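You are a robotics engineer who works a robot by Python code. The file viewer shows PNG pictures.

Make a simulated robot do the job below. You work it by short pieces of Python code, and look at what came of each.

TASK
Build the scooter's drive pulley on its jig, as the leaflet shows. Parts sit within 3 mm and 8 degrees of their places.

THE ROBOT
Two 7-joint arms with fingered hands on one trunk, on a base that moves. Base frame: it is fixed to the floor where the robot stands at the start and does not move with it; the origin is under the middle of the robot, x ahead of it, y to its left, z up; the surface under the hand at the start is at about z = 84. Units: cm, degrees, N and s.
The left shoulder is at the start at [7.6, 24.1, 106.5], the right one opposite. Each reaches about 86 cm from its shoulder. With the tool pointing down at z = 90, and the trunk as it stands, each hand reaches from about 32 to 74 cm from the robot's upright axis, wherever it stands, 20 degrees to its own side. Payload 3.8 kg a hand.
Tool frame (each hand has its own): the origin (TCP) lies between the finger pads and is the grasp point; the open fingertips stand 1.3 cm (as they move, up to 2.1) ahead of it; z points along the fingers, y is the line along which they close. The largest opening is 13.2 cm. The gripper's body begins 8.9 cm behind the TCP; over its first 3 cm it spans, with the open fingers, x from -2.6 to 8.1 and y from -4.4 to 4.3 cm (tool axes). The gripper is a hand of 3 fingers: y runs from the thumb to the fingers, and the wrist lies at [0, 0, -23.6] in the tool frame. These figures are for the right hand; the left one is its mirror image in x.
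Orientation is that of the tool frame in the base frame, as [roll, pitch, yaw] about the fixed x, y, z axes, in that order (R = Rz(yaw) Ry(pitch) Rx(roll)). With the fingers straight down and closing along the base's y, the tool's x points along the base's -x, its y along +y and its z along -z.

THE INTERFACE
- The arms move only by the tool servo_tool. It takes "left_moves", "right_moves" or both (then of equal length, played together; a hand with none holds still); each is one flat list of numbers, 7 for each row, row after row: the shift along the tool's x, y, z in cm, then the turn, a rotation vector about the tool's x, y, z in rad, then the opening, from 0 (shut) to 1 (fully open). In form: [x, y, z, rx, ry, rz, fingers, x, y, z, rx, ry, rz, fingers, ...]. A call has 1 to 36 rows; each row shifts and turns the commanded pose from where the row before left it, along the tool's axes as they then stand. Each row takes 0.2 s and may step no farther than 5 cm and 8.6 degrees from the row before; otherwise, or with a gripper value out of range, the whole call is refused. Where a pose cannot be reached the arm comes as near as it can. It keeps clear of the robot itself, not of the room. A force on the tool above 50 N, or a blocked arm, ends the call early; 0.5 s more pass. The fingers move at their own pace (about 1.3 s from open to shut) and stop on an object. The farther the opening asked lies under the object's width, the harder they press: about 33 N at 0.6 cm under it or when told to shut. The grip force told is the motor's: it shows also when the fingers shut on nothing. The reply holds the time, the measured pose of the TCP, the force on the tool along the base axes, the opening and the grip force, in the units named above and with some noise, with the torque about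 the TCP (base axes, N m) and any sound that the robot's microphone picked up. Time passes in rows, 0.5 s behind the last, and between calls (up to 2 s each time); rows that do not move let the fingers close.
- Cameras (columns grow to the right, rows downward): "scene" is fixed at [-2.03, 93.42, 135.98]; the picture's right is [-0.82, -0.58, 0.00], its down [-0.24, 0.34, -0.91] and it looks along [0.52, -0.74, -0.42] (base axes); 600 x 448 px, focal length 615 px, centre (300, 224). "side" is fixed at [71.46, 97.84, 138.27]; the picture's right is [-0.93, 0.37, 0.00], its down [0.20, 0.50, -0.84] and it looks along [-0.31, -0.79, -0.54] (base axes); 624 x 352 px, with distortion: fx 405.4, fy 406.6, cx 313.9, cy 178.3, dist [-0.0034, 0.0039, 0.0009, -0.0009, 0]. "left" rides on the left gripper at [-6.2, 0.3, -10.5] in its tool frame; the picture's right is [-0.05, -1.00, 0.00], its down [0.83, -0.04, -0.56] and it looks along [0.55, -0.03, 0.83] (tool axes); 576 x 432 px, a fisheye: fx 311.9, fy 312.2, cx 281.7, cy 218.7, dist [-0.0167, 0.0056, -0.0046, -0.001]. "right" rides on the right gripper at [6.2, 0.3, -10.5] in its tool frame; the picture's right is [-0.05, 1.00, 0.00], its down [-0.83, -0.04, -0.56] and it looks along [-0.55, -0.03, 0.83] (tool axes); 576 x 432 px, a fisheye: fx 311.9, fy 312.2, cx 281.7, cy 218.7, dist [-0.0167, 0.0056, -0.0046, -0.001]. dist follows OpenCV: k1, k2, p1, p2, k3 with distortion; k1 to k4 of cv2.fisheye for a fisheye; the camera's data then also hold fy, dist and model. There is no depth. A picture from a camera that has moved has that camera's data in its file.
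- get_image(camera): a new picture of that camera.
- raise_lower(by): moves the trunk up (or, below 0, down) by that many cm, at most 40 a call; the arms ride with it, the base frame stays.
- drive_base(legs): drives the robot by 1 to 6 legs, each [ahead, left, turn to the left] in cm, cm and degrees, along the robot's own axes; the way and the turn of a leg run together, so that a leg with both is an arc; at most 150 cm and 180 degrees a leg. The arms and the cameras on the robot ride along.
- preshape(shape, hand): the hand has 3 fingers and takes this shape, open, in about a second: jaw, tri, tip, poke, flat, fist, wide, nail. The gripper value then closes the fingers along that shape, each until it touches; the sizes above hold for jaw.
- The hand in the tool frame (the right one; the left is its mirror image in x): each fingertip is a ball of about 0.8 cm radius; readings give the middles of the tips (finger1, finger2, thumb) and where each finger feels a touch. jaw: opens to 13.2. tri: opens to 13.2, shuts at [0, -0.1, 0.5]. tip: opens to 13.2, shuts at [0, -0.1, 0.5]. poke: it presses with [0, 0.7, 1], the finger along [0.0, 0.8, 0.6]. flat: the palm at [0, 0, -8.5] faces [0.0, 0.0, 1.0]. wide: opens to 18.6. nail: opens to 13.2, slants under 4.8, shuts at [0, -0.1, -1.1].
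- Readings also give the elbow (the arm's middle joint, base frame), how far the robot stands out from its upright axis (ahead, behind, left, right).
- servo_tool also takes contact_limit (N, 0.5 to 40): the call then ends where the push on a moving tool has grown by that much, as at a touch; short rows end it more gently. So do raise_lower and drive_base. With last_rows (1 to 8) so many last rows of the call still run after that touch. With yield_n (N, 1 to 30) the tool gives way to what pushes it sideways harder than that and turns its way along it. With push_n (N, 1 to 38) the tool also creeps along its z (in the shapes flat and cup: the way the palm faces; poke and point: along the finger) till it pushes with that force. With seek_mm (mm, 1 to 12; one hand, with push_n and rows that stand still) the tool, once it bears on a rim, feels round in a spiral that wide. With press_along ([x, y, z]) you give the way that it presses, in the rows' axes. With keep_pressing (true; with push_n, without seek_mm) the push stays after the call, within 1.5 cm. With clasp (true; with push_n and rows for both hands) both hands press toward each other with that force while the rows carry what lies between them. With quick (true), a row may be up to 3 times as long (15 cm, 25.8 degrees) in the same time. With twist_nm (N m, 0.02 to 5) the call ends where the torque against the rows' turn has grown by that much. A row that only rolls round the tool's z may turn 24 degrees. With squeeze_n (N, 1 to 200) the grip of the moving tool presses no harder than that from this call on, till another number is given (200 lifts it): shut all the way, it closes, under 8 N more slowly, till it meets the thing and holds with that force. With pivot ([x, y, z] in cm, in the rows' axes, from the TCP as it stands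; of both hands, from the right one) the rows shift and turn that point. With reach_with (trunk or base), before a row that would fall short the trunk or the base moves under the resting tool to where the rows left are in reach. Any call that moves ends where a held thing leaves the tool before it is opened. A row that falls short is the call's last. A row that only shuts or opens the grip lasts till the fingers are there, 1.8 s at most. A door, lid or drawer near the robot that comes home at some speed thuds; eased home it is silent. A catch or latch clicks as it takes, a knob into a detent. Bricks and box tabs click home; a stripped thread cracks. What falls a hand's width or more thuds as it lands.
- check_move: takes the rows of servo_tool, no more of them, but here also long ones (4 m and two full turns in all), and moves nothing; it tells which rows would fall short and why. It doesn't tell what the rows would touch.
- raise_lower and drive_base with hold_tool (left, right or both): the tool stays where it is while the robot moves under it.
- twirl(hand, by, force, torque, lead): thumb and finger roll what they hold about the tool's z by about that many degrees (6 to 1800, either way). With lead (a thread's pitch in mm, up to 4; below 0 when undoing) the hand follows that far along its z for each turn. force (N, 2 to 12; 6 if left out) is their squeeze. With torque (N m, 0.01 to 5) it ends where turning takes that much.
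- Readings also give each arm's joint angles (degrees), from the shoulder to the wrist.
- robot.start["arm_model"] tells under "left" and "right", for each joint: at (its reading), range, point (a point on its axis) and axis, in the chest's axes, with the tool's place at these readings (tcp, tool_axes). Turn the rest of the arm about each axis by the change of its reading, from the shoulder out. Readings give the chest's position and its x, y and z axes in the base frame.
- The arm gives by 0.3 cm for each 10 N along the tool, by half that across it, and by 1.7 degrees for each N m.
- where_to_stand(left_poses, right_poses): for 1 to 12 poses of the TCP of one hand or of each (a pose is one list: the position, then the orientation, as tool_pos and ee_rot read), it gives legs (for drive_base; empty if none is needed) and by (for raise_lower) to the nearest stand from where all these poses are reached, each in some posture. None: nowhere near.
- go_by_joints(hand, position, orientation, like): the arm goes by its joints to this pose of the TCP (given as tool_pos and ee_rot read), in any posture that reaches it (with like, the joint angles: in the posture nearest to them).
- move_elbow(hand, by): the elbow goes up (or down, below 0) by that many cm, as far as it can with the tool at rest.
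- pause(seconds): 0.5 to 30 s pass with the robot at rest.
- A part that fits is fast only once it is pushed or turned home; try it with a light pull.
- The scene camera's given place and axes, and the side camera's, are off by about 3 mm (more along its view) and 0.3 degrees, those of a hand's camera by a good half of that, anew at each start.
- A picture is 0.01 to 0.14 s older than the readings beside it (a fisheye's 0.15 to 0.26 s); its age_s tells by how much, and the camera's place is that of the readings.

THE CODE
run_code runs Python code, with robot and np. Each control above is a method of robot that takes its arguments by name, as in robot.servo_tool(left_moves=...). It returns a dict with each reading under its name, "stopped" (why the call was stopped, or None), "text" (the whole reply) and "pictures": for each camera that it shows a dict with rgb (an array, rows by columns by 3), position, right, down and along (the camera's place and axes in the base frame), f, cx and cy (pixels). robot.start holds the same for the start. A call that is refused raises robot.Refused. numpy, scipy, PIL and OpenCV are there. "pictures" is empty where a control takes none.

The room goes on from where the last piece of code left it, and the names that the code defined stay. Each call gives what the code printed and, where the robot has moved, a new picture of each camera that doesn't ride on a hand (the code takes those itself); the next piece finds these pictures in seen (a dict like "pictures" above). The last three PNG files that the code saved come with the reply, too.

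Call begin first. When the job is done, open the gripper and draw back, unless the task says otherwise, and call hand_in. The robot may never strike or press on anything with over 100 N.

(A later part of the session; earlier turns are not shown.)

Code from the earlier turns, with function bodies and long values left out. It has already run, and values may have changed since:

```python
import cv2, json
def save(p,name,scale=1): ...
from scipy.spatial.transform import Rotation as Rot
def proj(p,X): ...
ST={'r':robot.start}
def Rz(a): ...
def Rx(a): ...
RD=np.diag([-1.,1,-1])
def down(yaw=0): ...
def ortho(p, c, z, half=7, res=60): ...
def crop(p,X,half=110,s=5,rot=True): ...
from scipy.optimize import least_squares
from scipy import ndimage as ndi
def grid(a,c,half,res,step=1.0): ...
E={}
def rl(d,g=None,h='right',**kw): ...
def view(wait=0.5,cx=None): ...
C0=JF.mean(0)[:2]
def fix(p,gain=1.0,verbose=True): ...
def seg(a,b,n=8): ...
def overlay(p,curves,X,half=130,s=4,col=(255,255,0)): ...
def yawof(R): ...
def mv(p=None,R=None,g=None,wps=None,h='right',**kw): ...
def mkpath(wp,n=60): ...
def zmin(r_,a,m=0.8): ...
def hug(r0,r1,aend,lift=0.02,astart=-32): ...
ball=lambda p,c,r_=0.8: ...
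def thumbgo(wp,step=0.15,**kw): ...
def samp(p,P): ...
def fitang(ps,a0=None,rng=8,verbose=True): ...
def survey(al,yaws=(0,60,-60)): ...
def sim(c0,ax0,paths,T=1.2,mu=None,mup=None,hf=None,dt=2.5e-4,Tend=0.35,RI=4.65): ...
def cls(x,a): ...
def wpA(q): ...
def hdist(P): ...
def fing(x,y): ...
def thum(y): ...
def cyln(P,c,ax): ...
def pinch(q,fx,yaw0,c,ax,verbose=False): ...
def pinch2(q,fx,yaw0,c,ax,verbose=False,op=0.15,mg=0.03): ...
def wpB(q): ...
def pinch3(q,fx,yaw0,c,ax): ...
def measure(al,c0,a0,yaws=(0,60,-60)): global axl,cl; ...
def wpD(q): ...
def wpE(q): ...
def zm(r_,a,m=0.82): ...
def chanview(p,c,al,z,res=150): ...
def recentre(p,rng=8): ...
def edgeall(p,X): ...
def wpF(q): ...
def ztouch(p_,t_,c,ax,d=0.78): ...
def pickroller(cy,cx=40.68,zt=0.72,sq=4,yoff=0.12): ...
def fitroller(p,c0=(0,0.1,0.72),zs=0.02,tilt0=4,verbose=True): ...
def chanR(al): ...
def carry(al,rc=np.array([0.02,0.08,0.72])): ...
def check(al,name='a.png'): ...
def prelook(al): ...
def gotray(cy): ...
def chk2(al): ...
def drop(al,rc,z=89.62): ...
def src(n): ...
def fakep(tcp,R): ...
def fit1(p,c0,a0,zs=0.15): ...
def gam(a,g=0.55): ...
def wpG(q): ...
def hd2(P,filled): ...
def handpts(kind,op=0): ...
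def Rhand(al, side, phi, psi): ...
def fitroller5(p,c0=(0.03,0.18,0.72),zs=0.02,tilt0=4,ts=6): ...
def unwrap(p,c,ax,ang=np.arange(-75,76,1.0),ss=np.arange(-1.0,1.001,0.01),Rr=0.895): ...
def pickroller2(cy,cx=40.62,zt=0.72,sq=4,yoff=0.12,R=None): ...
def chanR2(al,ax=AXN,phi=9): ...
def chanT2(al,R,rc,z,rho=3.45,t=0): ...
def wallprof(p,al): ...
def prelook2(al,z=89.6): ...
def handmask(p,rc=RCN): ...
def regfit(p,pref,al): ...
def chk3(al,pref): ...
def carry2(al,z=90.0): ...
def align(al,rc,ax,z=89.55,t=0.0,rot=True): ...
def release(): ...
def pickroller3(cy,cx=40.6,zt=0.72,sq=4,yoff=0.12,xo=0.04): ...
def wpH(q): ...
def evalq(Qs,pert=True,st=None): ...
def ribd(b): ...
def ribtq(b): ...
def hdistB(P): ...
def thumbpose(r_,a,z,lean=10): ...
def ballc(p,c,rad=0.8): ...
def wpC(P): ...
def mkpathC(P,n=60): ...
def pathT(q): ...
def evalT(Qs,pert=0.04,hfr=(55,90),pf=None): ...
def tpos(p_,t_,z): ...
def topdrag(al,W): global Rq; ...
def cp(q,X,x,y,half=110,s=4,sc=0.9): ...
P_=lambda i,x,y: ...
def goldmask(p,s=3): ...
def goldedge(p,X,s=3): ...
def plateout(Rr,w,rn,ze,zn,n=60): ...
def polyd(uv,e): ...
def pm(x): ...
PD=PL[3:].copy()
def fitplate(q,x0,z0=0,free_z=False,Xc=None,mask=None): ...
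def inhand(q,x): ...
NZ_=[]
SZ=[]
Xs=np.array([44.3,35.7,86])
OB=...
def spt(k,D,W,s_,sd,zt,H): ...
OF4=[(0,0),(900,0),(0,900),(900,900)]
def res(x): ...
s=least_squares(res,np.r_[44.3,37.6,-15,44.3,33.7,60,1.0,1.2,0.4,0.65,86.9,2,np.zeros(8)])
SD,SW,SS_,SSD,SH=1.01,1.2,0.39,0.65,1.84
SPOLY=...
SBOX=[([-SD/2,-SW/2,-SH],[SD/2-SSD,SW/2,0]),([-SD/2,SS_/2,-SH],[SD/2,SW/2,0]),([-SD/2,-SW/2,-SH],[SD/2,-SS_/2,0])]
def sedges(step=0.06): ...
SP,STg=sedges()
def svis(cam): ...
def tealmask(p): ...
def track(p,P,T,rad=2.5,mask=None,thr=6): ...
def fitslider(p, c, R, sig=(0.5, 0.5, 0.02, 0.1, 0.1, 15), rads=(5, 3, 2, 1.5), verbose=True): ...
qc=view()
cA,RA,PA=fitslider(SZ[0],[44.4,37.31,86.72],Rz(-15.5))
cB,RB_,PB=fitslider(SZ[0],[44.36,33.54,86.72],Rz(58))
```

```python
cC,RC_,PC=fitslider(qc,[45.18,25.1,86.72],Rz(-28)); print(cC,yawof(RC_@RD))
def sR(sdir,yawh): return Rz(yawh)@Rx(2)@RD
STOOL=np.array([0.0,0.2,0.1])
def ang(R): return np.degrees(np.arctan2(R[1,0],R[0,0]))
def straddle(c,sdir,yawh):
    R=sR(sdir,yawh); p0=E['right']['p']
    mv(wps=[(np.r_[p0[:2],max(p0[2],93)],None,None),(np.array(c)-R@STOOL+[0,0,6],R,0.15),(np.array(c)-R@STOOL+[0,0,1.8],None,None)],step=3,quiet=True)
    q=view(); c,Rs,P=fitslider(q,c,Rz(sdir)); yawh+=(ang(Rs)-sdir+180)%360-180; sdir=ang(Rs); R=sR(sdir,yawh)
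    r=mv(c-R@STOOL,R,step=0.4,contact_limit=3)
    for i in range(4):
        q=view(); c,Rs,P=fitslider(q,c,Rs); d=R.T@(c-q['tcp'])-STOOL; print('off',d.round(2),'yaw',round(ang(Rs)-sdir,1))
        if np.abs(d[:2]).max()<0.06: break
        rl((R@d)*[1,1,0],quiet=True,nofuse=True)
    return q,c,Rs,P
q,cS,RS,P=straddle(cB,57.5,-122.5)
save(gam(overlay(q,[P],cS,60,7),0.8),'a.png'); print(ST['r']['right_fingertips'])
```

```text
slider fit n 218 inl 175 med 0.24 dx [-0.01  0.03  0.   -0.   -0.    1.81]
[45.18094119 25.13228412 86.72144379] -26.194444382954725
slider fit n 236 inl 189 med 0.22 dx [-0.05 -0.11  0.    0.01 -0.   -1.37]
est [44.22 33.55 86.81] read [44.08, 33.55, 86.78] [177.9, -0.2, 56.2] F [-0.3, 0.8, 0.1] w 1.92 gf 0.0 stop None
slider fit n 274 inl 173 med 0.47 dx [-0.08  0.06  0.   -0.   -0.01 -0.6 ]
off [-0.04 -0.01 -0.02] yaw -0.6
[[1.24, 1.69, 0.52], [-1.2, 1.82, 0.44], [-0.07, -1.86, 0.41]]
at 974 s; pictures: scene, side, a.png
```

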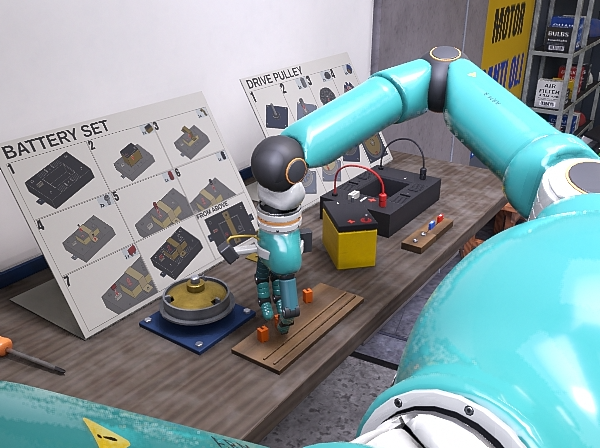

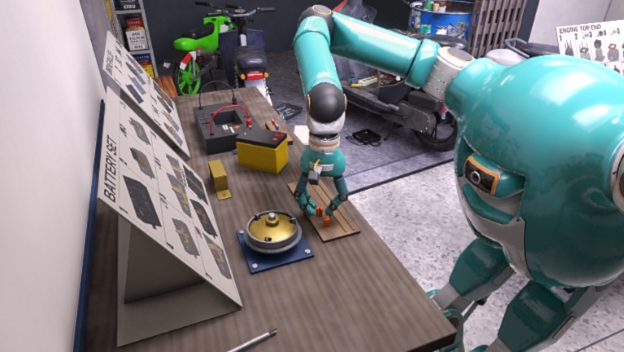

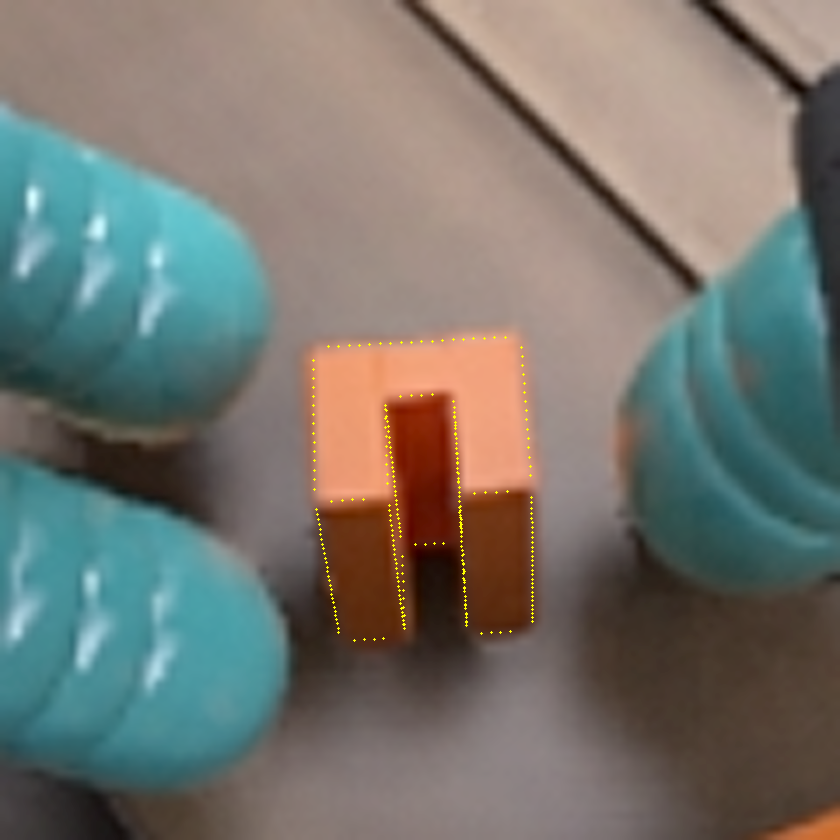

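```python
def intool(q,c,R):
    Rt=q['R'].T@R@Rx(180); return q['R'].T@(c-q['tcp']),np.degrees(Rot.from_matrix(Rt).as_rotvec())
print(intool(q,cS,RS))
r=rl([0,0,0],g=0,hold=2,squeeze_n=3); print(r['right_fingertips'],r.get('right_touch'))
q1=view(); c1,R1,P1_=fitslider(q1,cS,RS,sig=(0.3,0.3,0.05,6,6,10)); print(intool(q1,c1,R1))
r=rl([0,0,0.4],step=0.2,hold=1); q2=view(3); c2,R2,P2_=fitslider(q2,c1+[0,0,0.4],R1,sig=(0.3,0.3,0.05,6,6,10)); print(intool(q2,c2,R2),ST['r']['right_fingertips'],ST['r'].get('right_touch'))
save(np.hstack([gam(overlay(q1,[P1_],c1,55,8),0.8),gam(overlay(q2,[P2_],c2,55,8),0.8)]),'a.png')
```

```text
(array([-0.04378617,  0.1883994 ,  0.08483209]), array([ 2.03979514, -0.05966749,  0.61969884]))
est [44.22 33.55 86.81] read [44.09, 33.56, 86.81] [177.9, -0.1, 56.2] F [0.01, 0.1, 0.16] w 0.14 gf 3.1 stop None
[[1.2, 0.87, 0.35], [-1.25, 0.79, 0.53], [-0.01, -0.63, 0.34]] [[0.54, 1.22, 0.17], [-0.51, 1.04, 0.27], [0.05, 0.2, 0.4]]
slider fit n 71 inl 53 med 0.31 dx [ 0.08  0.09  0.   -0.87 -0.72 -2.67]
(array([0.03866367, 0.09496995, 0.07834476]), array([1.16058918, 0.61258653, 3.30455876]))
est [44.24 33.58 87.2 ] read [44.3, 33.66, 87.17] [177.9, -0.2, 56.2] F [0.0, 0.8, 0.3] w 0.13 gf 3.6 stop None
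slider fit n 77 inl 56 med 0.16 dx [0.01 0.01 0.   0.44 2.07 4.12]
(array([0.01359838, 0.08785444, 0.06765488]), array([ 1.64008978, -1.3983995 , -0.83716284])) [[1.18, 0.91, 0.51], [-1.25, 0.79, 0.53], [-0.01, -0.63, 0.34]] [[0.51, 1.09, 0.22], [-0.52, 0.99, 0.23], [0.0, 0.19, 0.41]]
at 980 s; pictures: scene, side, a.png
```

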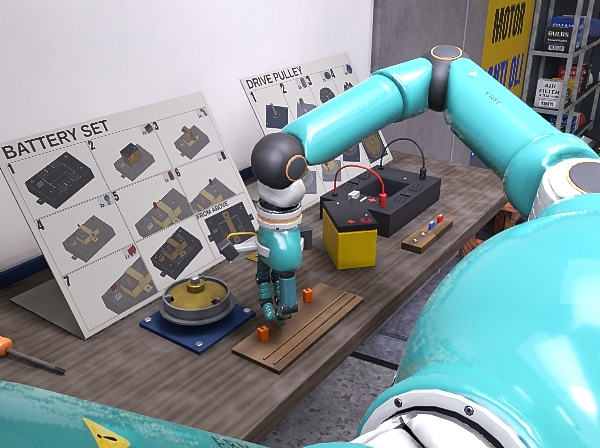

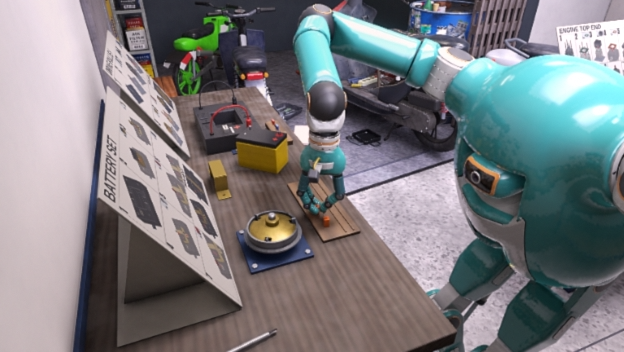

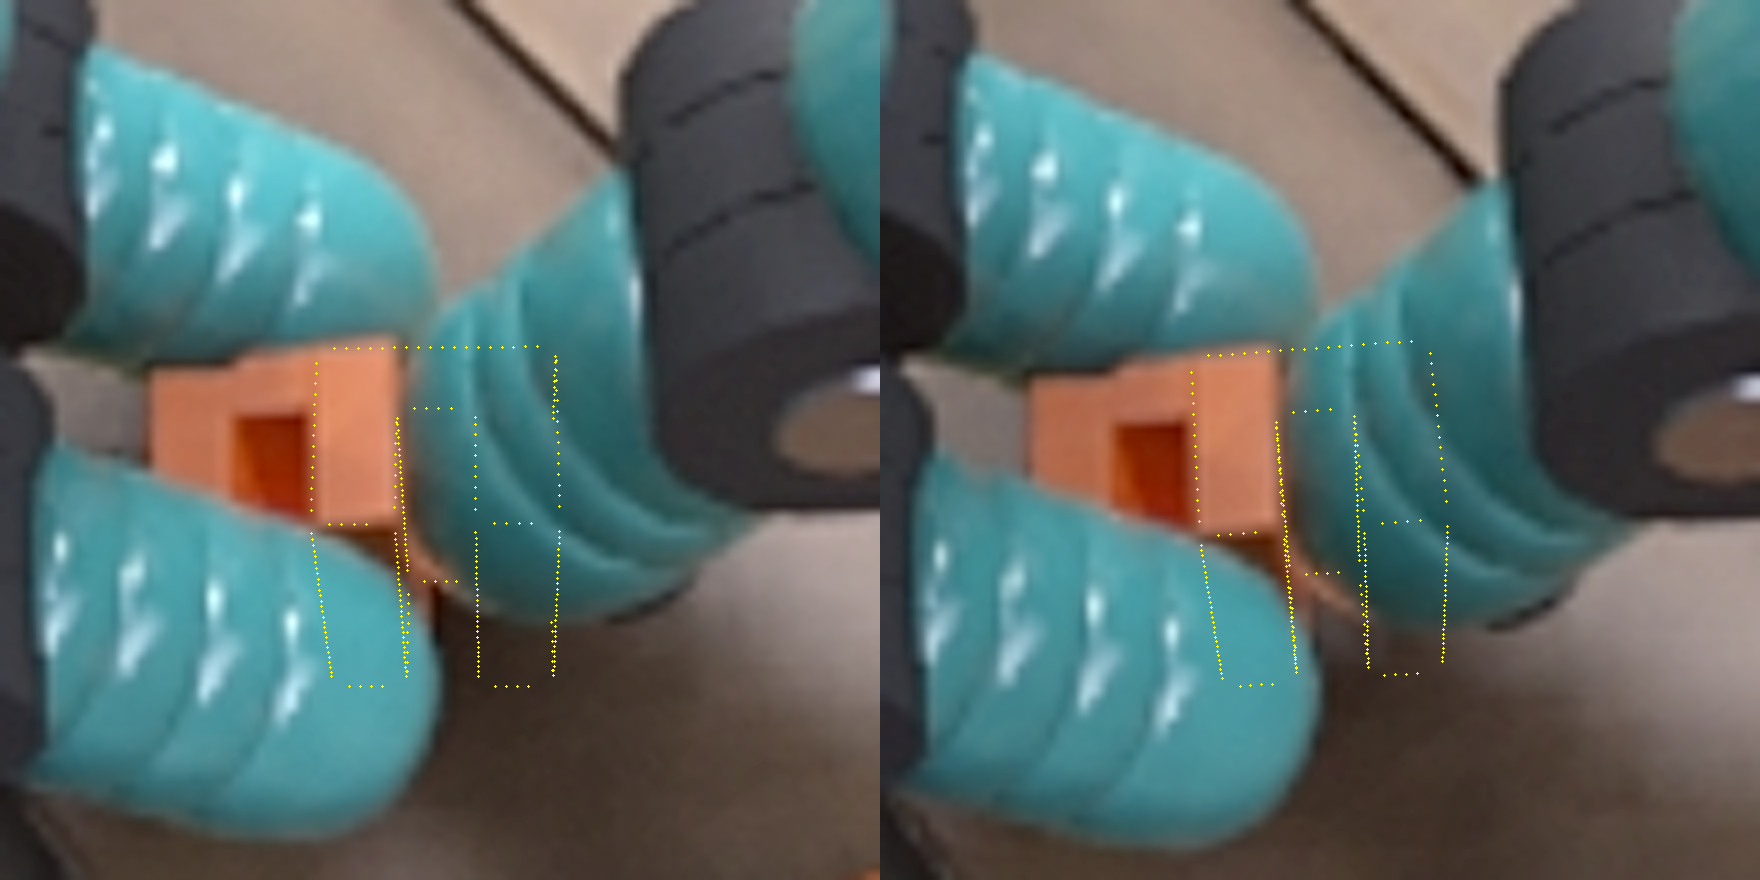

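```python
r=rl([0,0,-0.37],step=0.15,hold=2)
r=rl([0,0,0],g=0.05,hold=3); print(r['right_fingertips'],r.get('right_touch')); q3=view()
r=rl([0,0,0],g=0.12,hold=3); print(r['right_fingertips'],r.get('right_touch')); q4=view(1.5)
save(np.hstack([gam(crop(qq,qq['tcp'],70,6),0.8) for qq in (q3,q4)]),'a.png')
```

```text
est [44.26 33.59 86.82] read [44.32, 33.63, 86.79] [177.9, -0.1, 56.2] F [-0.6, -0.13, -0.14] w 0.13 gf 3.4 stop None
est [44.26 33.59 86.82] read [44.33, 33.63, 86.81] [177.9, -0.1, 56.2] F [0.09, 0.26, -0.09] w 0.66 gf 0.1 stop None
[[1.18, 1.22, 0.63], [-1.18, 1.24, 0.6], [-0.08, -1.27, 0.45]] [[0.58, 1.5, 0.36], [-0.52, 1.45, 0.37], None]
est [44.26 33.59 86.82] read [44.33, 33.63, 86.8] [177.9, -0.1, 56.2] F [0.03, 0.39, 0.03] w 1.62 gf 0.1 stop None
[[1.21, 1.76, 0.54], [-1.17, 1.55, 0.5], [0.02, -1.7, 0.36]] [[0.5, 1.97, 0.3], [-0.48, 1.83, 0.4], None]
at 986 s; pictures: scene, side, a.png
```

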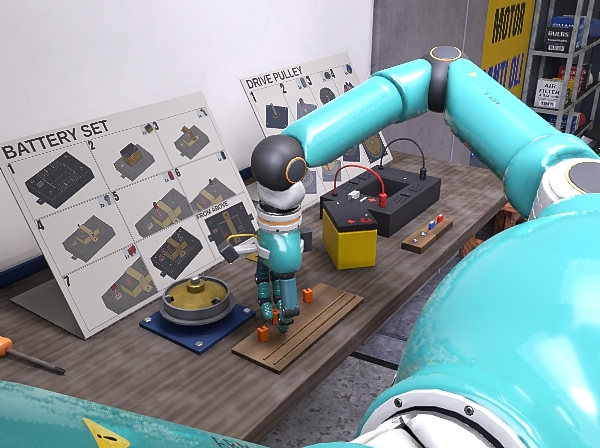

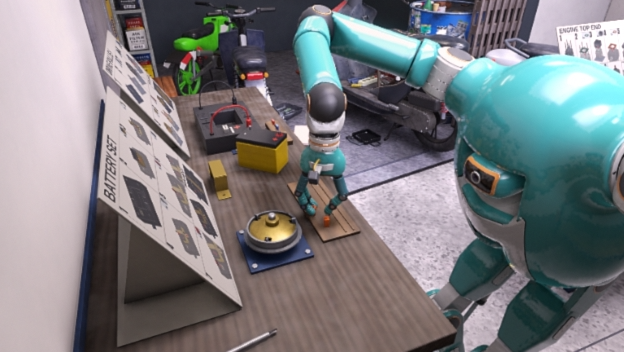

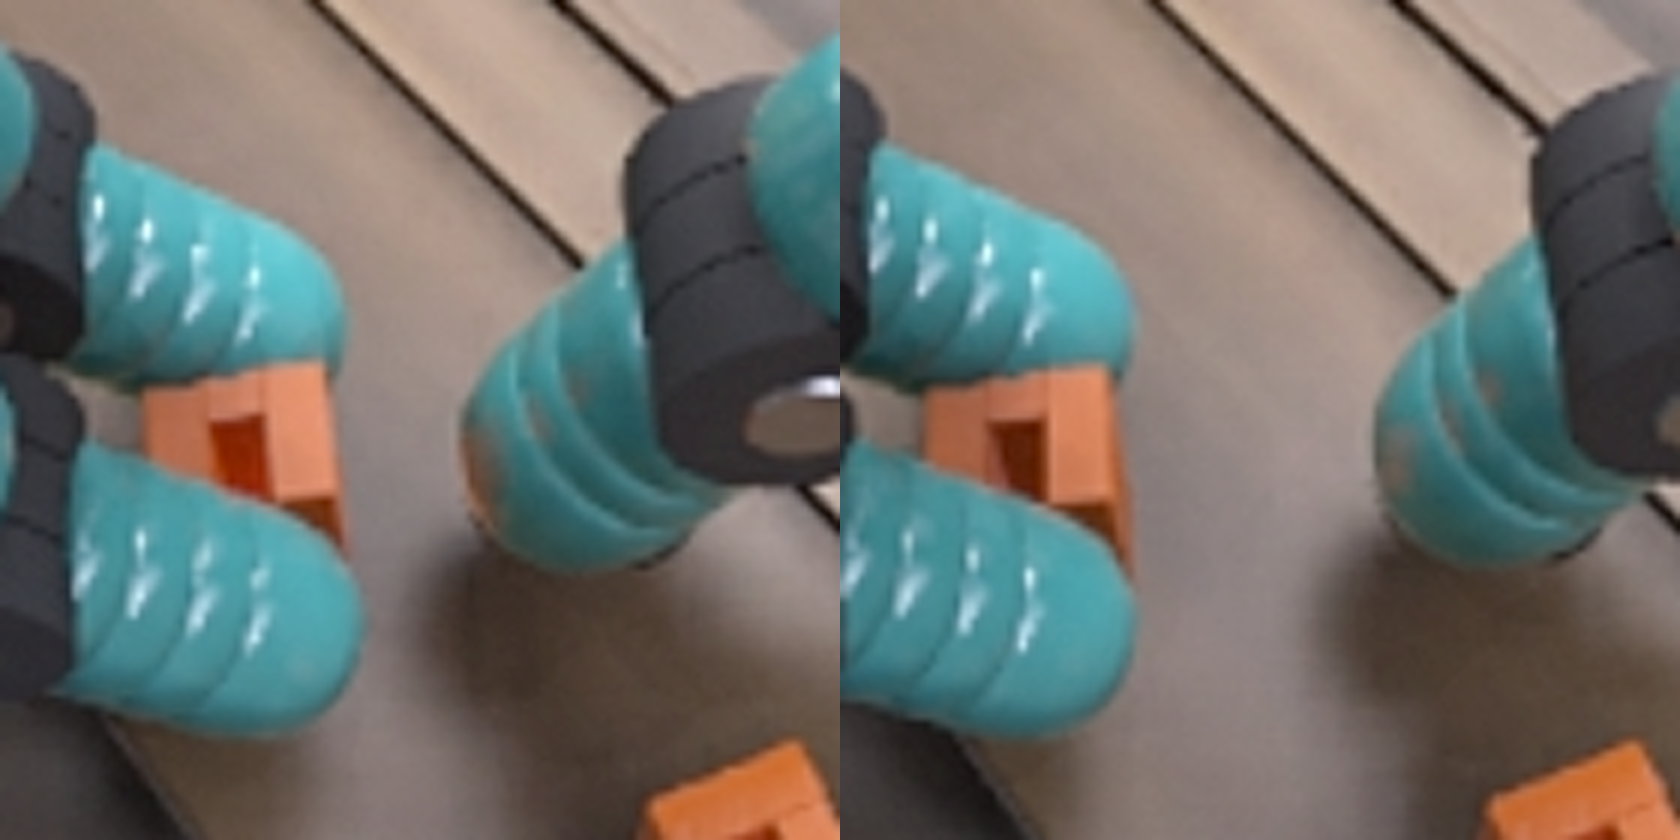

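```python
r=rl([0,0,0],g=0.05,hold=2); r=rl([0,0,0.3],step=0.15,hold=2)
QQ=[view(1)]; print(ST['r']['right_fingertips'],ST['r'].get('right_touch'))
QQ.append(view(12)); print(ST['r']['right_fingertips'],ST['r'].get('right_touch'))
QQ.append(view(20)); print(ST['r']['right_fingertips'],ST['r'].get('right_touch'))
ims=[]
for qq in QQ:
    c,R,P=fitslider(qq,qq['tcp']+qq['R']@np.array([0.02,1.35,0.12]),qq['R']@Rx(180),sig=(0.3,0.3,0.05,6,6,10),rads=(3,2,1.5)); print(intool(qq,c,R))
    ims.append(gam(overlay(qq,[P],qq['tcp']+qq['R']@np.array([0,1.3,0.6]),40,8),0.8))
save(np.hstack(ims),'a.png')
```

```text
est [44.26 33.59 86.82] read [44.33, 33.63, 86.8] [177.9, -0.1, 56.2] F [0.0, -0.04, -0.04] w 1.27 gf 3.4 stop None
est [44.25 33.59 87.12] read [44.22, 33.61, 87.11] [177.9, -0.1, 56.2] F [0.26, -0.06, -0.12] w 1.27 gf 3.3 stop None
[[1.19, 1.39, 0.43], [-1.19, 1.21, 0.38], [-0.03, -1.25, 0.29]] [[0.47, 1.45, 0.16], [-0.51, 1.34, 0.13], None]
[[1.19, 1.39, 0.43], [-1.19, 1.21, 0.38], [-0.03, -1.25, 0.29]] [[0.45, 1.47, 0.17], [-0.51, 1.38, 0.18], None]
[[1.19, 1.39, 0.43], [-1.19, 1.21, 0.38], [-0.03, -1.25, 0.29]] [[0.5, 1.53, 0.21], [-0.53, 1.41, 0.17], None]
slider fit n 101 inl 75 med 0.13 dx [-0.03  0.08  0.   -2.08  0.13 -1.57]
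(array([-0.01384734,  1.2722383 ,  0.11758123]), array([-2.07961402, -0.12775194,  1.56704876]))
slider fit n 101 inl 77 med 0.13 dx [-0.04  0.08  0.   -1.93 -1.47 -1.08]
(array([-0.01994262,  1.27069811,  0.11754127]), array([-1.93193993,  1.46932371,  1.07874391]))
slider fit n 104 inl 76 med 0.14 dx [-0.04  0.08  0.   -1.93  0.24 -1.26]
(array([-0.01539805,  1.2708647 ,  0.1176603 ]), array([-1.93430969, -0.24070788,  1.25949587]))
at 1026 s; pictures: scene, side, a.png
```

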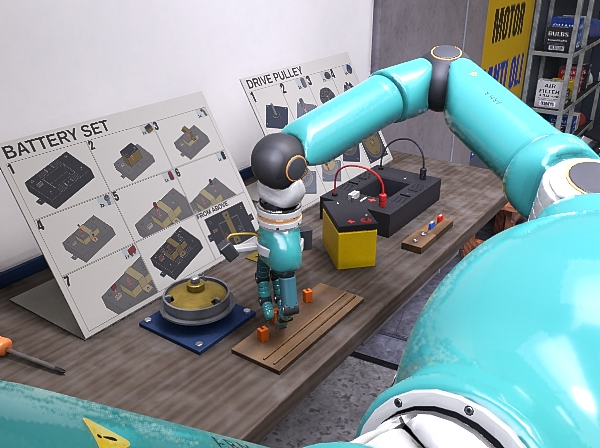

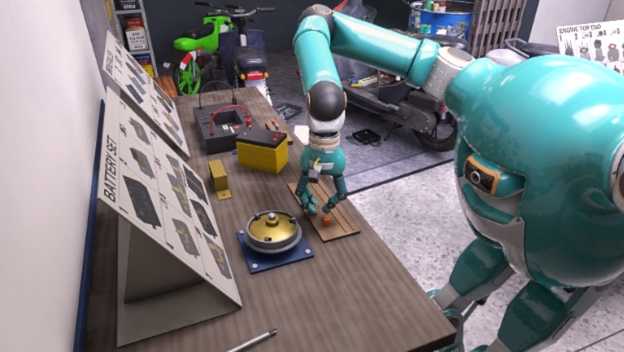

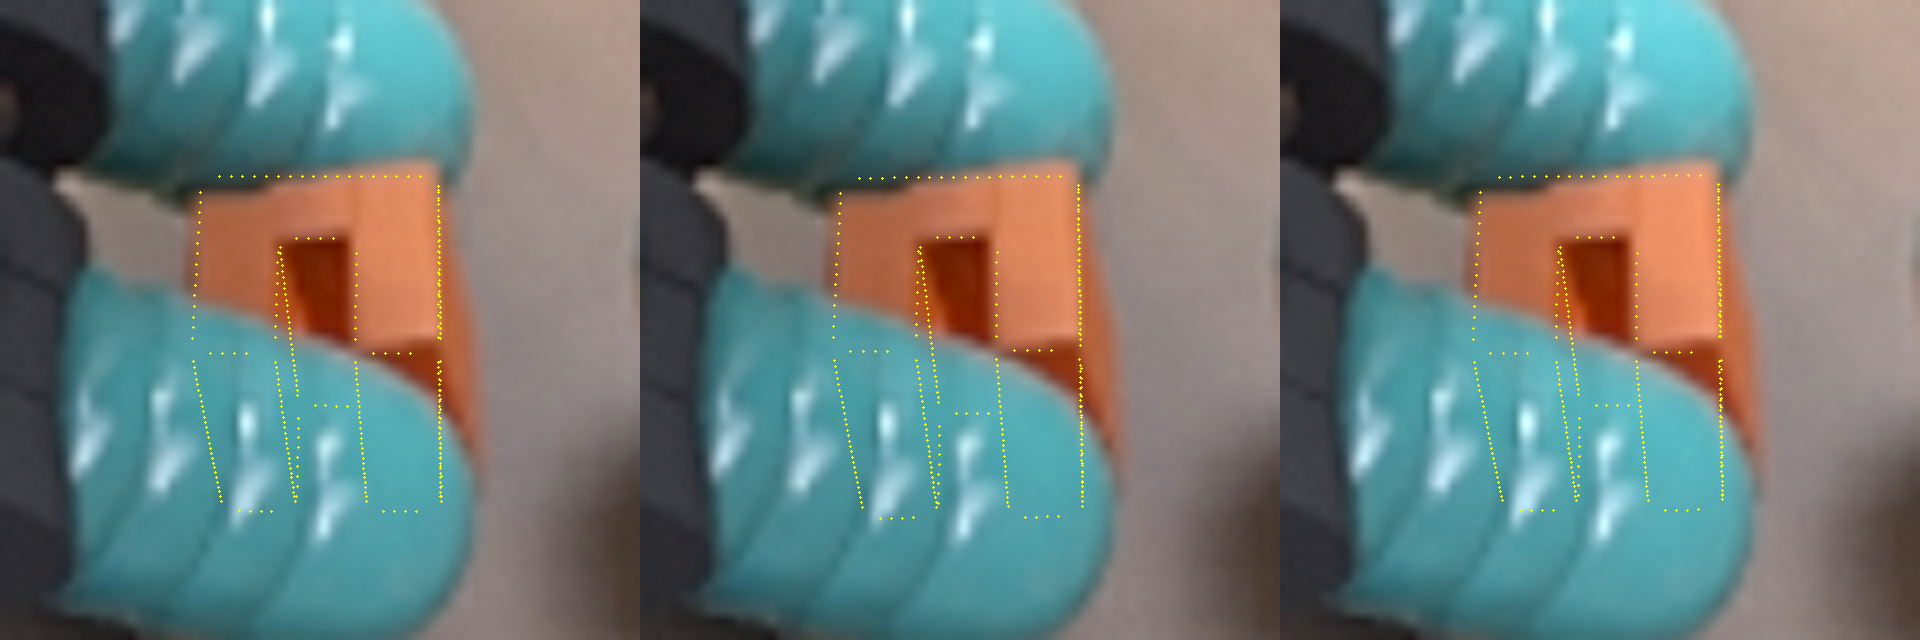

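```python
def tealmask(p,it=1):
    f=cv2.GaussianBlur(p['rgb'].astype(np.float32),(0,0),0.5); return ndi.binary_dilation((f[...,1]-f[...,0]>6)&(f[...,2]-f[...,0]>4),iterations=it)
def fitin(qq,ct,rv,sig=(0.3,0.3,0.05,6,4,6),rads=(3,2,1.5)):
    c,R,P=fitslider(qq,qq['tcp']+qq['R']@np.array(ct),qq['R']@Rot.from_rotvec(np.radians(rv)).as_matrix()@Rx(180),sig=sig,rads=rads); o=intool(qq,c,R); print('  in tool',o[0].round(3),o[1].round(1)); return c,R,P,o
ims=[]
for rv in ([6,0,-1],[10,0,-3]):
    c,R,P,o=fitin(QQ[2],[0.0,1.3,0.12],rv); ims.append(gam(overlay(QQ[2],[P],QQ[2]['tcp']+QQ[2]['R']@np.array([0,1.3,0.6]),40,10),0.8))
save(np.hstack(ims),'a.png')
```

```text
slider fit n 120 inl 86 med 0.32 dx [-0.02  0.03  0.   -6.62 -1.04 -1.19]
  in tool [-0.016  1.273  0.115] [-0.6  1.   0.2]
slider fit n 131 inl 102 med 0.36 dx [-0.01  0.02  0.   -5.79  1.09 -3.53]
  in tool [-0.016  1.283  0.113] [ 4.2 -1.2  0.4]
at 1026 s; pictures: a.png
```

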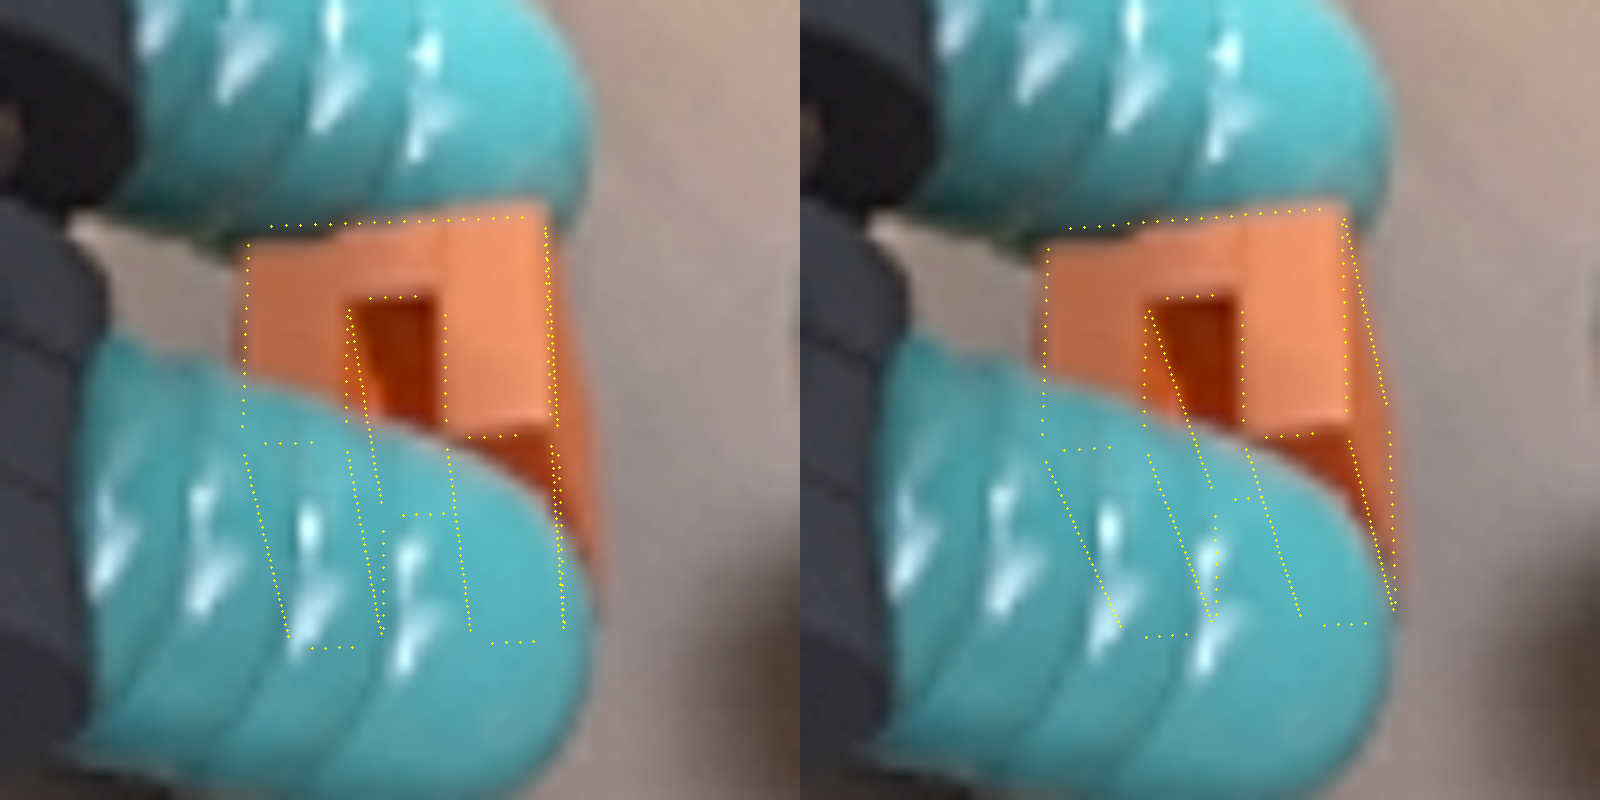

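```python
def localview(p,a,zf,r0=3.0,r1=5.2,tw=1.1,res=260,c=None):
    c=C0 if c is None else c
    r_,t=np.meshgrid(np.arange(r0,r1,1/res),np.arange(-tw,tw,1/res),indexing='ij')
    z=zf(np.hypot(r_,t)) if callable(zf) else np.full_like(t,zf)
    P=np.stack([r_,t,z],-1).reshape(-1,3)@Rz(a).T+np.r_[c,0]
    uv=proj(p,P).reshape(t.shape+(2,)).astype(np.float32); im=gam(cv2.remap(p['rgb'],uv[...,0],uv[...,1],cv2.INTER_CUBIC),0.7).copy()
    for tt in (-0.66,-0.15,0.15,0.66): im[::7,int((tt+tw)*res)]=(255,0,0)
    for rr in (3.42,3.9,4.6): im[int((rr-r0)*res),::7]=(255,0,0)
    return im
zpl=lambda r_:84.17+4.28+0.356*(4.48-np.minimum(r_,4.48))
save(np.vstack([np.hstack([localview(q,a,z) for a,q in zip((180,300,60),NZ_)]) for z in (89.42,zpl)]),'a.png')
print([(Rz(-a)@(q['position']-np.r_[C0,0])).round(2) for a,q in zip((180,300,60),NZ_)])
```

```text
[array([  4.65,  -0.47, 103.96]), array([  4.72,  -0.43, 104.02]), array([  4.65,  -0.36, 103.93])]
at 1026 s; pictures: a.png
```

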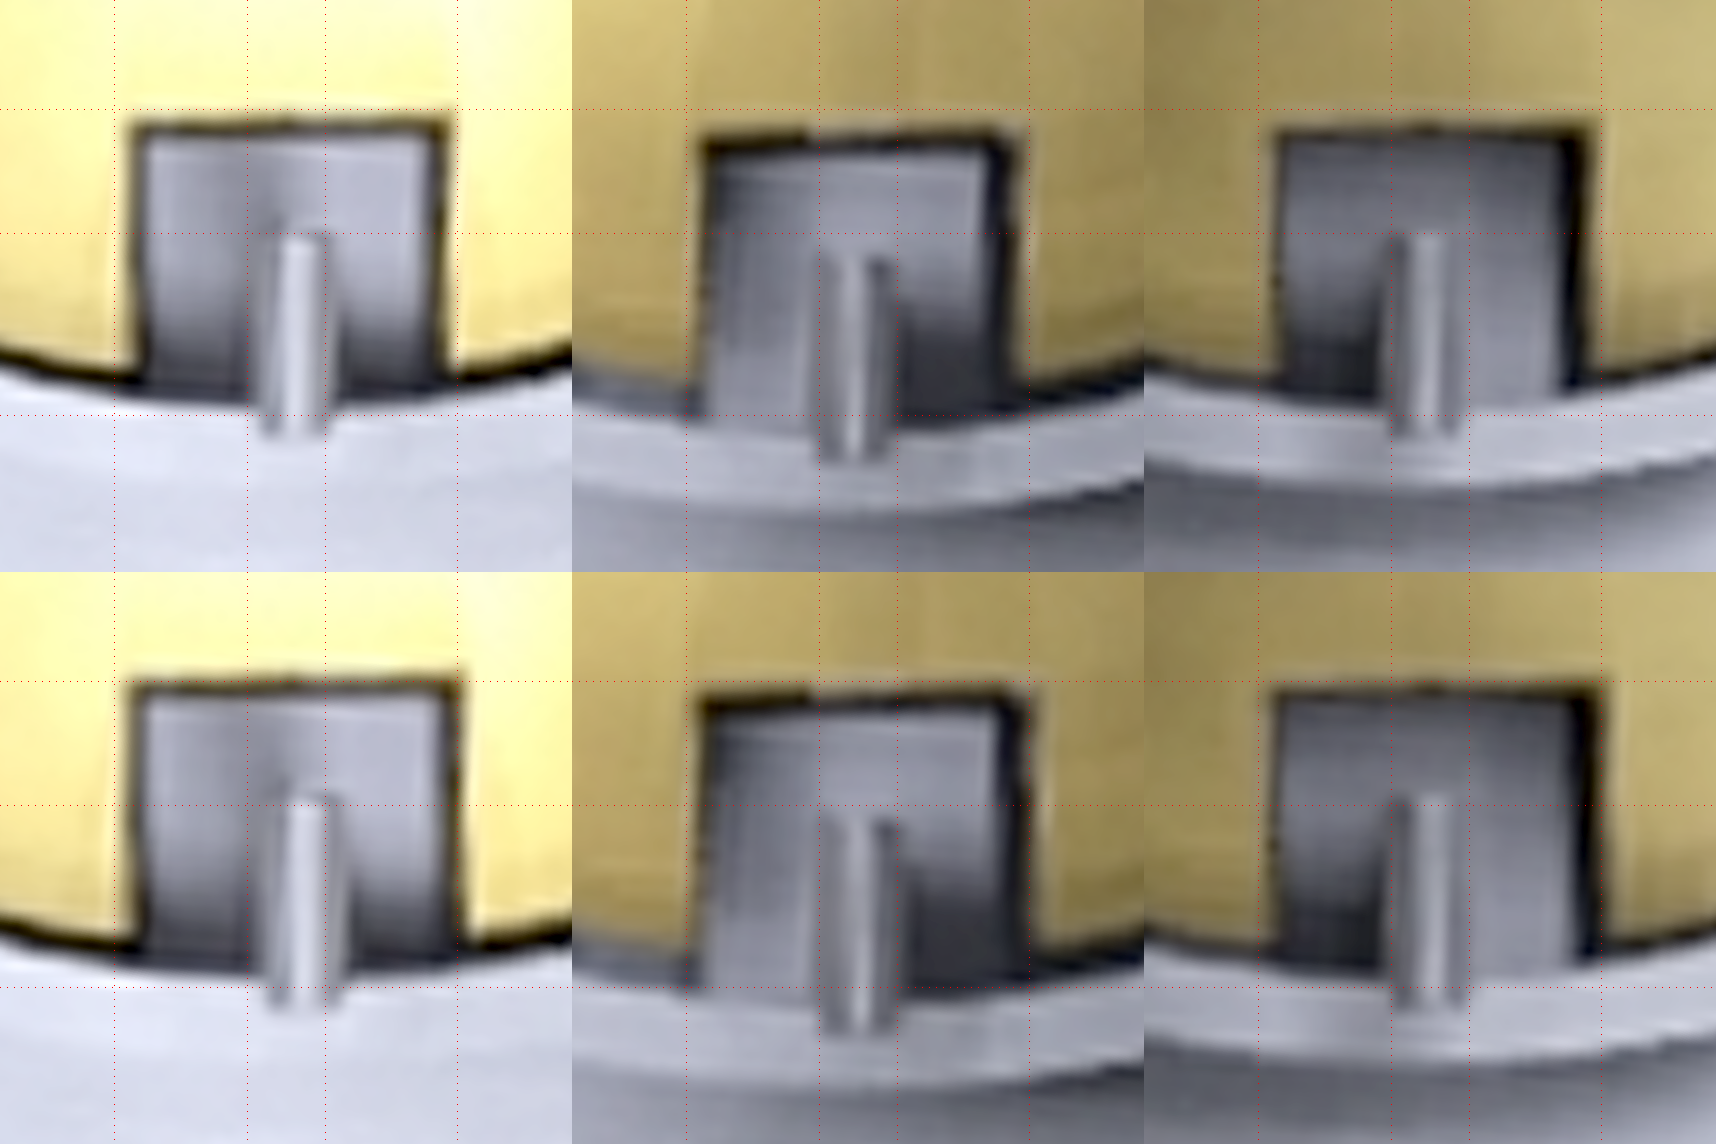

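```python
ST_=np.array([-0.016,1.28,0.115]); RV_=np.array([5.0,0,0.4])
def Rin(rv): return Rot.from_rotvec(np.radians(rv)).as_matrix()@Rx(180)
def hand_for(a,rho,t,ztop,ct,rv,dy=0.3):
    R=Rz(a+dy)@Rin(rv).T; c=np.r_[C0,0]+Rz(a)@np.array([rho,t,ztop]); return c-R@ct,R
t_,R_=hand_for(180,3.9,0.043,92.0,ST_,RV_); print(t_,yawof(R_))
p0=E['right']['p']
r=mv(wps=[(np.r_[p0[:2],94],None,None),(np.r_[t_[:2],94],R_,None),(t_,None,None)],step=2,hold=2)
def sview(a,ct,rv,sig=(0.3,0.3,0.03,1.5,2,4)):
    q=fix(view()); c,R,P,o=fitin(q,ct,rv,sig=sig)
    top=Rz(-a)@(c-np.r_[C0,0]); bot=Rz(-a)@(c+R@[0,0,-SH]-np.r_[C0,0]); print('top',top.round(2),'bottom',bot.round(2),'yaw %.1f'%((ang(R)-a+180)%360-180))
    RIB=[np.r_[C0,0]+seg([3.9,0.04+s_*0.15,89.42],[4.6,0.04+s_*0.15,89.42],8)@Rz(a).T for s_ in (1,-1)]
    im=gam(overlay(q,[P,plateout(*PD)@Rz(0.5).T+np.r_[C0,4.3]]+RIB,c,70,6),0.75)
    return q,o,top,bot,im
q,o,top,bot,im=sview(180,ST_,RV_); save(np.hstack([im,cv2.resize(crop(q,np.r_[C0,89],140,3),(840,840))]),'a.png')
```

```text
[52.22127564 36.90268962 92.00299908] 0.7010184840303961
est [52.24 36.95 91.97] read [52.26, 37.04, 91.91] [175.0, 0.3, -179.3] F [-0.36, 0.08, -0.11] w 1.27 gf 3.3 stop None
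bolts seen off by [[0.07, -0.08], [-0.01, 0.02], [-0.01, -0.01]]
slider fit n 119 inl 84 med 0.37 dx [ 0.01 -0.01  0.01  0.02  1.01  0.88]
  in tool [-0.002  1.294  0.109] [ 5.  -1.  -0.5]
top [ 3.920e+00 -5.000e-02  9.197e+01] bottom [ 3.880e+00 -5.000e-02  9.013e+01] yaw 1.2
at 1034 s; pictures: scene, side, a.png
```

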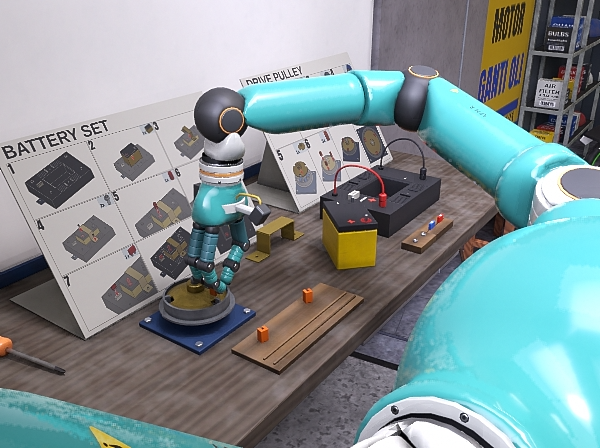

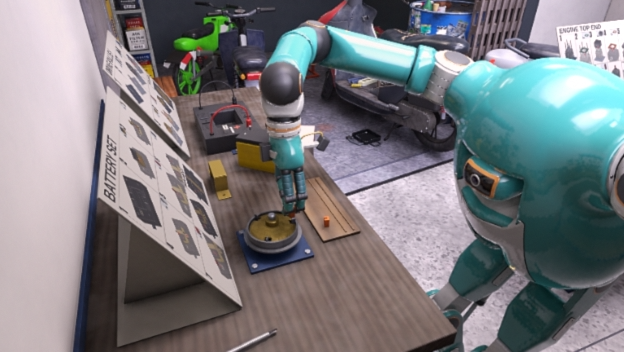

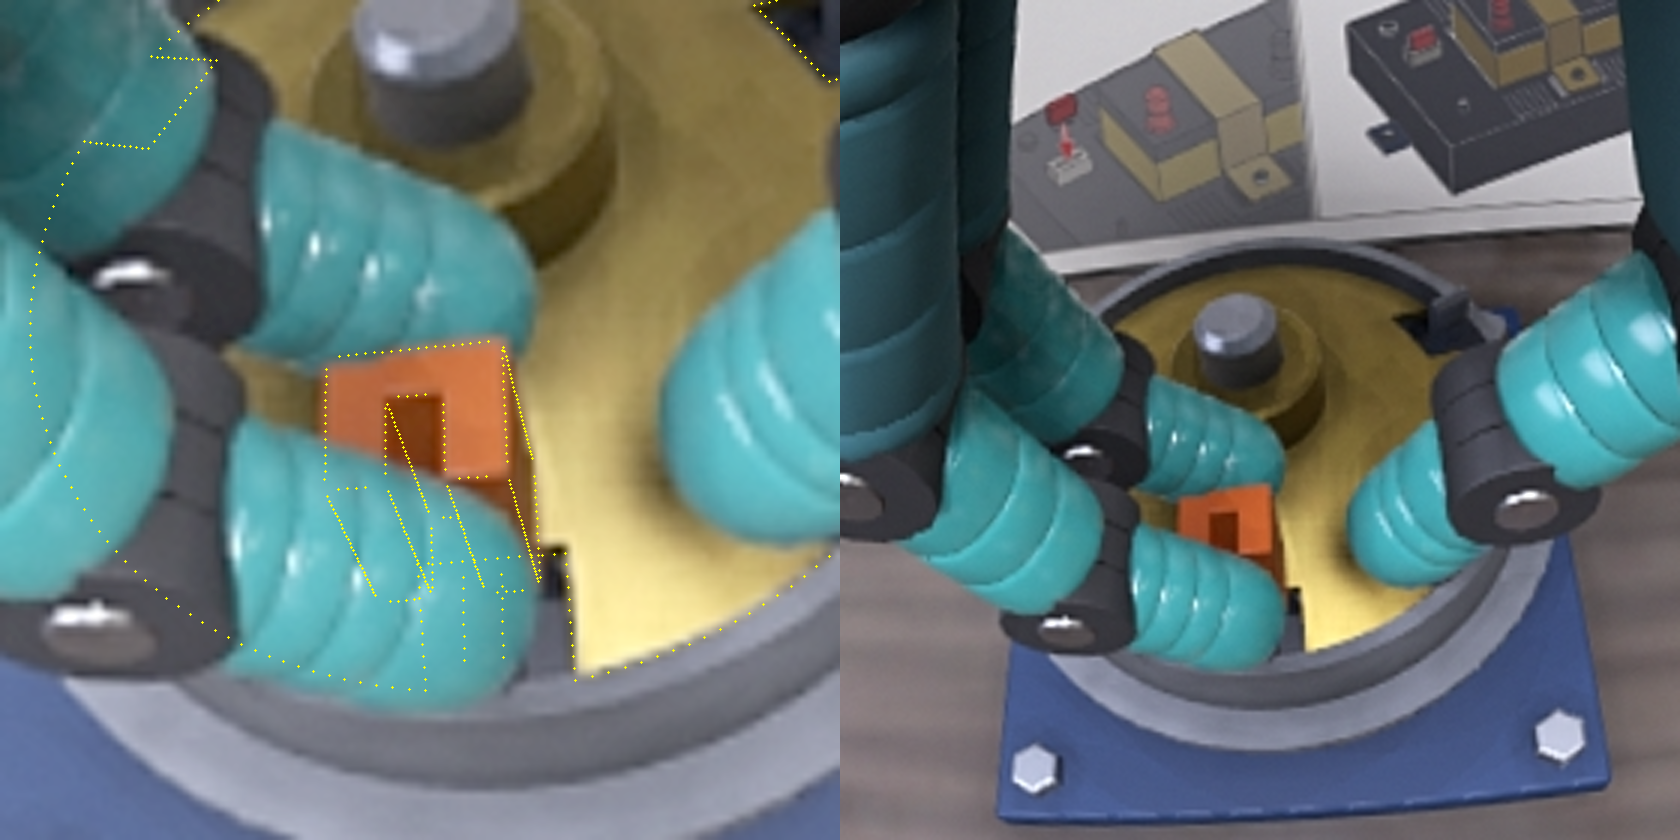

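```python
A_=180
def smove(a,d,**kw): return rl(Rz(a)@np.array(d,float),nofuse=True,**kw)
r=smove(A_,[0.0,0.043-bot[1],89.7-bot[2]],step=0.15,hold=2)
for i in range(4):
    q,o,top,bot,im=sview(A_,ST_,RV_)
    if abs(bot[1]-0.043)<0.04: break
    r=smove(A_,[3.88-bot[0],0.043-bot[1],0],hold=2,quiet=True)
save(im,'a.png')
```

```text
est [52.22 36.89 91.54] read [52.26, 36.83, 91.64] [175.0, 0.3, -179.4] F [0.09, -0.15, 0.27] w 1.27 gf 2.6 stop None
bolts seen off by [[-0.05, 0.02], [-0.05, 0.02]]
slider fit n 109 inl 77 med 0.28 dx [ 0.01 -0.01  0.01 -0.25  0.45 -0.13]
  in tool [-0.003  1.294  0.111] [ 4.8 -0.5  0.5]
top [3.870e+00 7.000e-02 9.154e+01] bottom [3.85e+00 6.00e-02 8.97e+01] yaw 0.2
at 1038 s; pictures: scene, side, a.png
```

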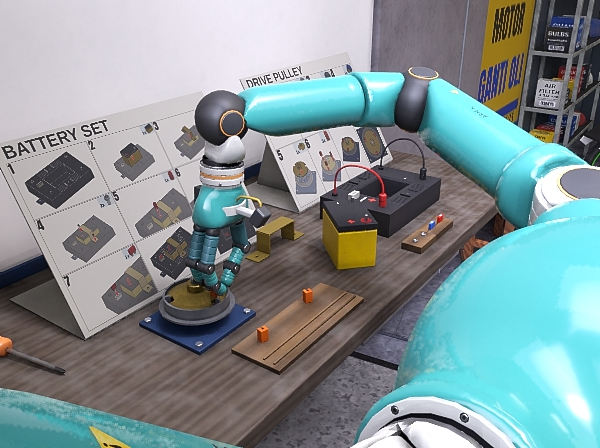

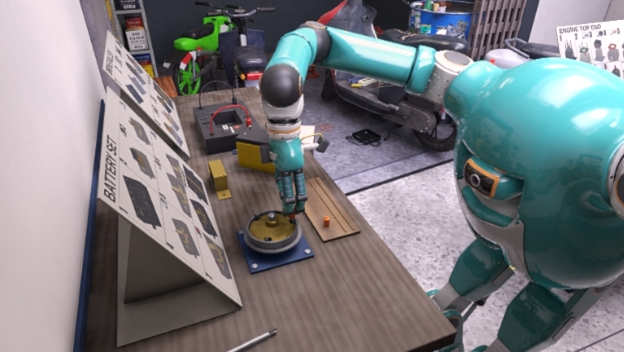

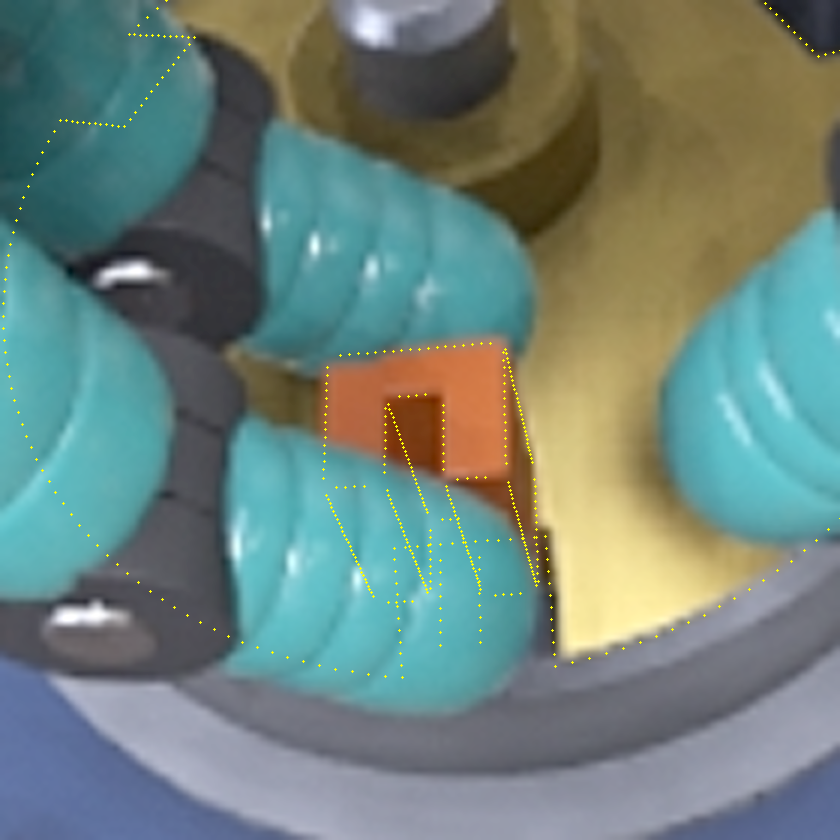

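```python
def sdown(a,dz,n,lim=0.9):
    for i in range(n):
        r=smove(a,[0,0,-dz],hold=3,quiet=True); F=Rz(-a)@np.array(r['right_mean force']); print('F(r,t,z)',F.round(2),'z',round(E['right']['p'][2],2))
        if F[2]>lim: return False
    return True
ok=sdown(A_,0.14,4)
q,o,top,bot,im=sview(A_,ST_,RV_); ims=[im]
if ok:
    r=smove(A_,[4.0-bot[0],0,0],step=0.08,hold=3)
    q,o,top,bot,im=sview(A_,ST_,RV_); ims.append(im)
save(np.hstack(ims),'a.png')
```

```text
F(r,t,z) [-0.02  0.32 -0.08] z 91.4
F(r,t,z) [-0.11  0.05 -0.27] z 91.26
F(r,t,z) [-0.16  0.07 -0.43] z 91.12
F(r,t,z) [ 0.13  0.1  -0.05] z 90.98
bolts seen off by [[-0.01, -0.01], [-0.01, -0.0]]
slider fit n 122 inl 78 med 0.44 dx [ 0.02 -0.01  0.01  1.29  0.33  3.54]
  in tool [1.000e-03 1.289e+00 1.100e-01] [ 6.3 -0.2 -3.2]
top [3.860e+00 6.000e-02 9.098e+01] bottom [ 3.84  0.1  89.14] yaw 3.8
est [52.12 36.87 90.98] read [52.09, 36.99, 91.06] [175.0, 0.3, -179.3] F [-0.25, 0.15, -0.14] w 1.27 gf 3.6 stop None
bolts seen off by [[-0.02, -0.03], [-0.02, -0.02]]
slider fit n 122 inl 71 med 0.53 dx [ 0.04 -0.    0.01  2.06  0.21  3.17]
  in tool [0.026 1.286 0.108] [ 7.1 -0.1 -2.8]
top [4.020e+00 5.000e-02 9.098e+01] bottom [ 4.01  0.11 89.14] yaw 3.5
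at 1047 s; pictures: scene, side, a.png
```

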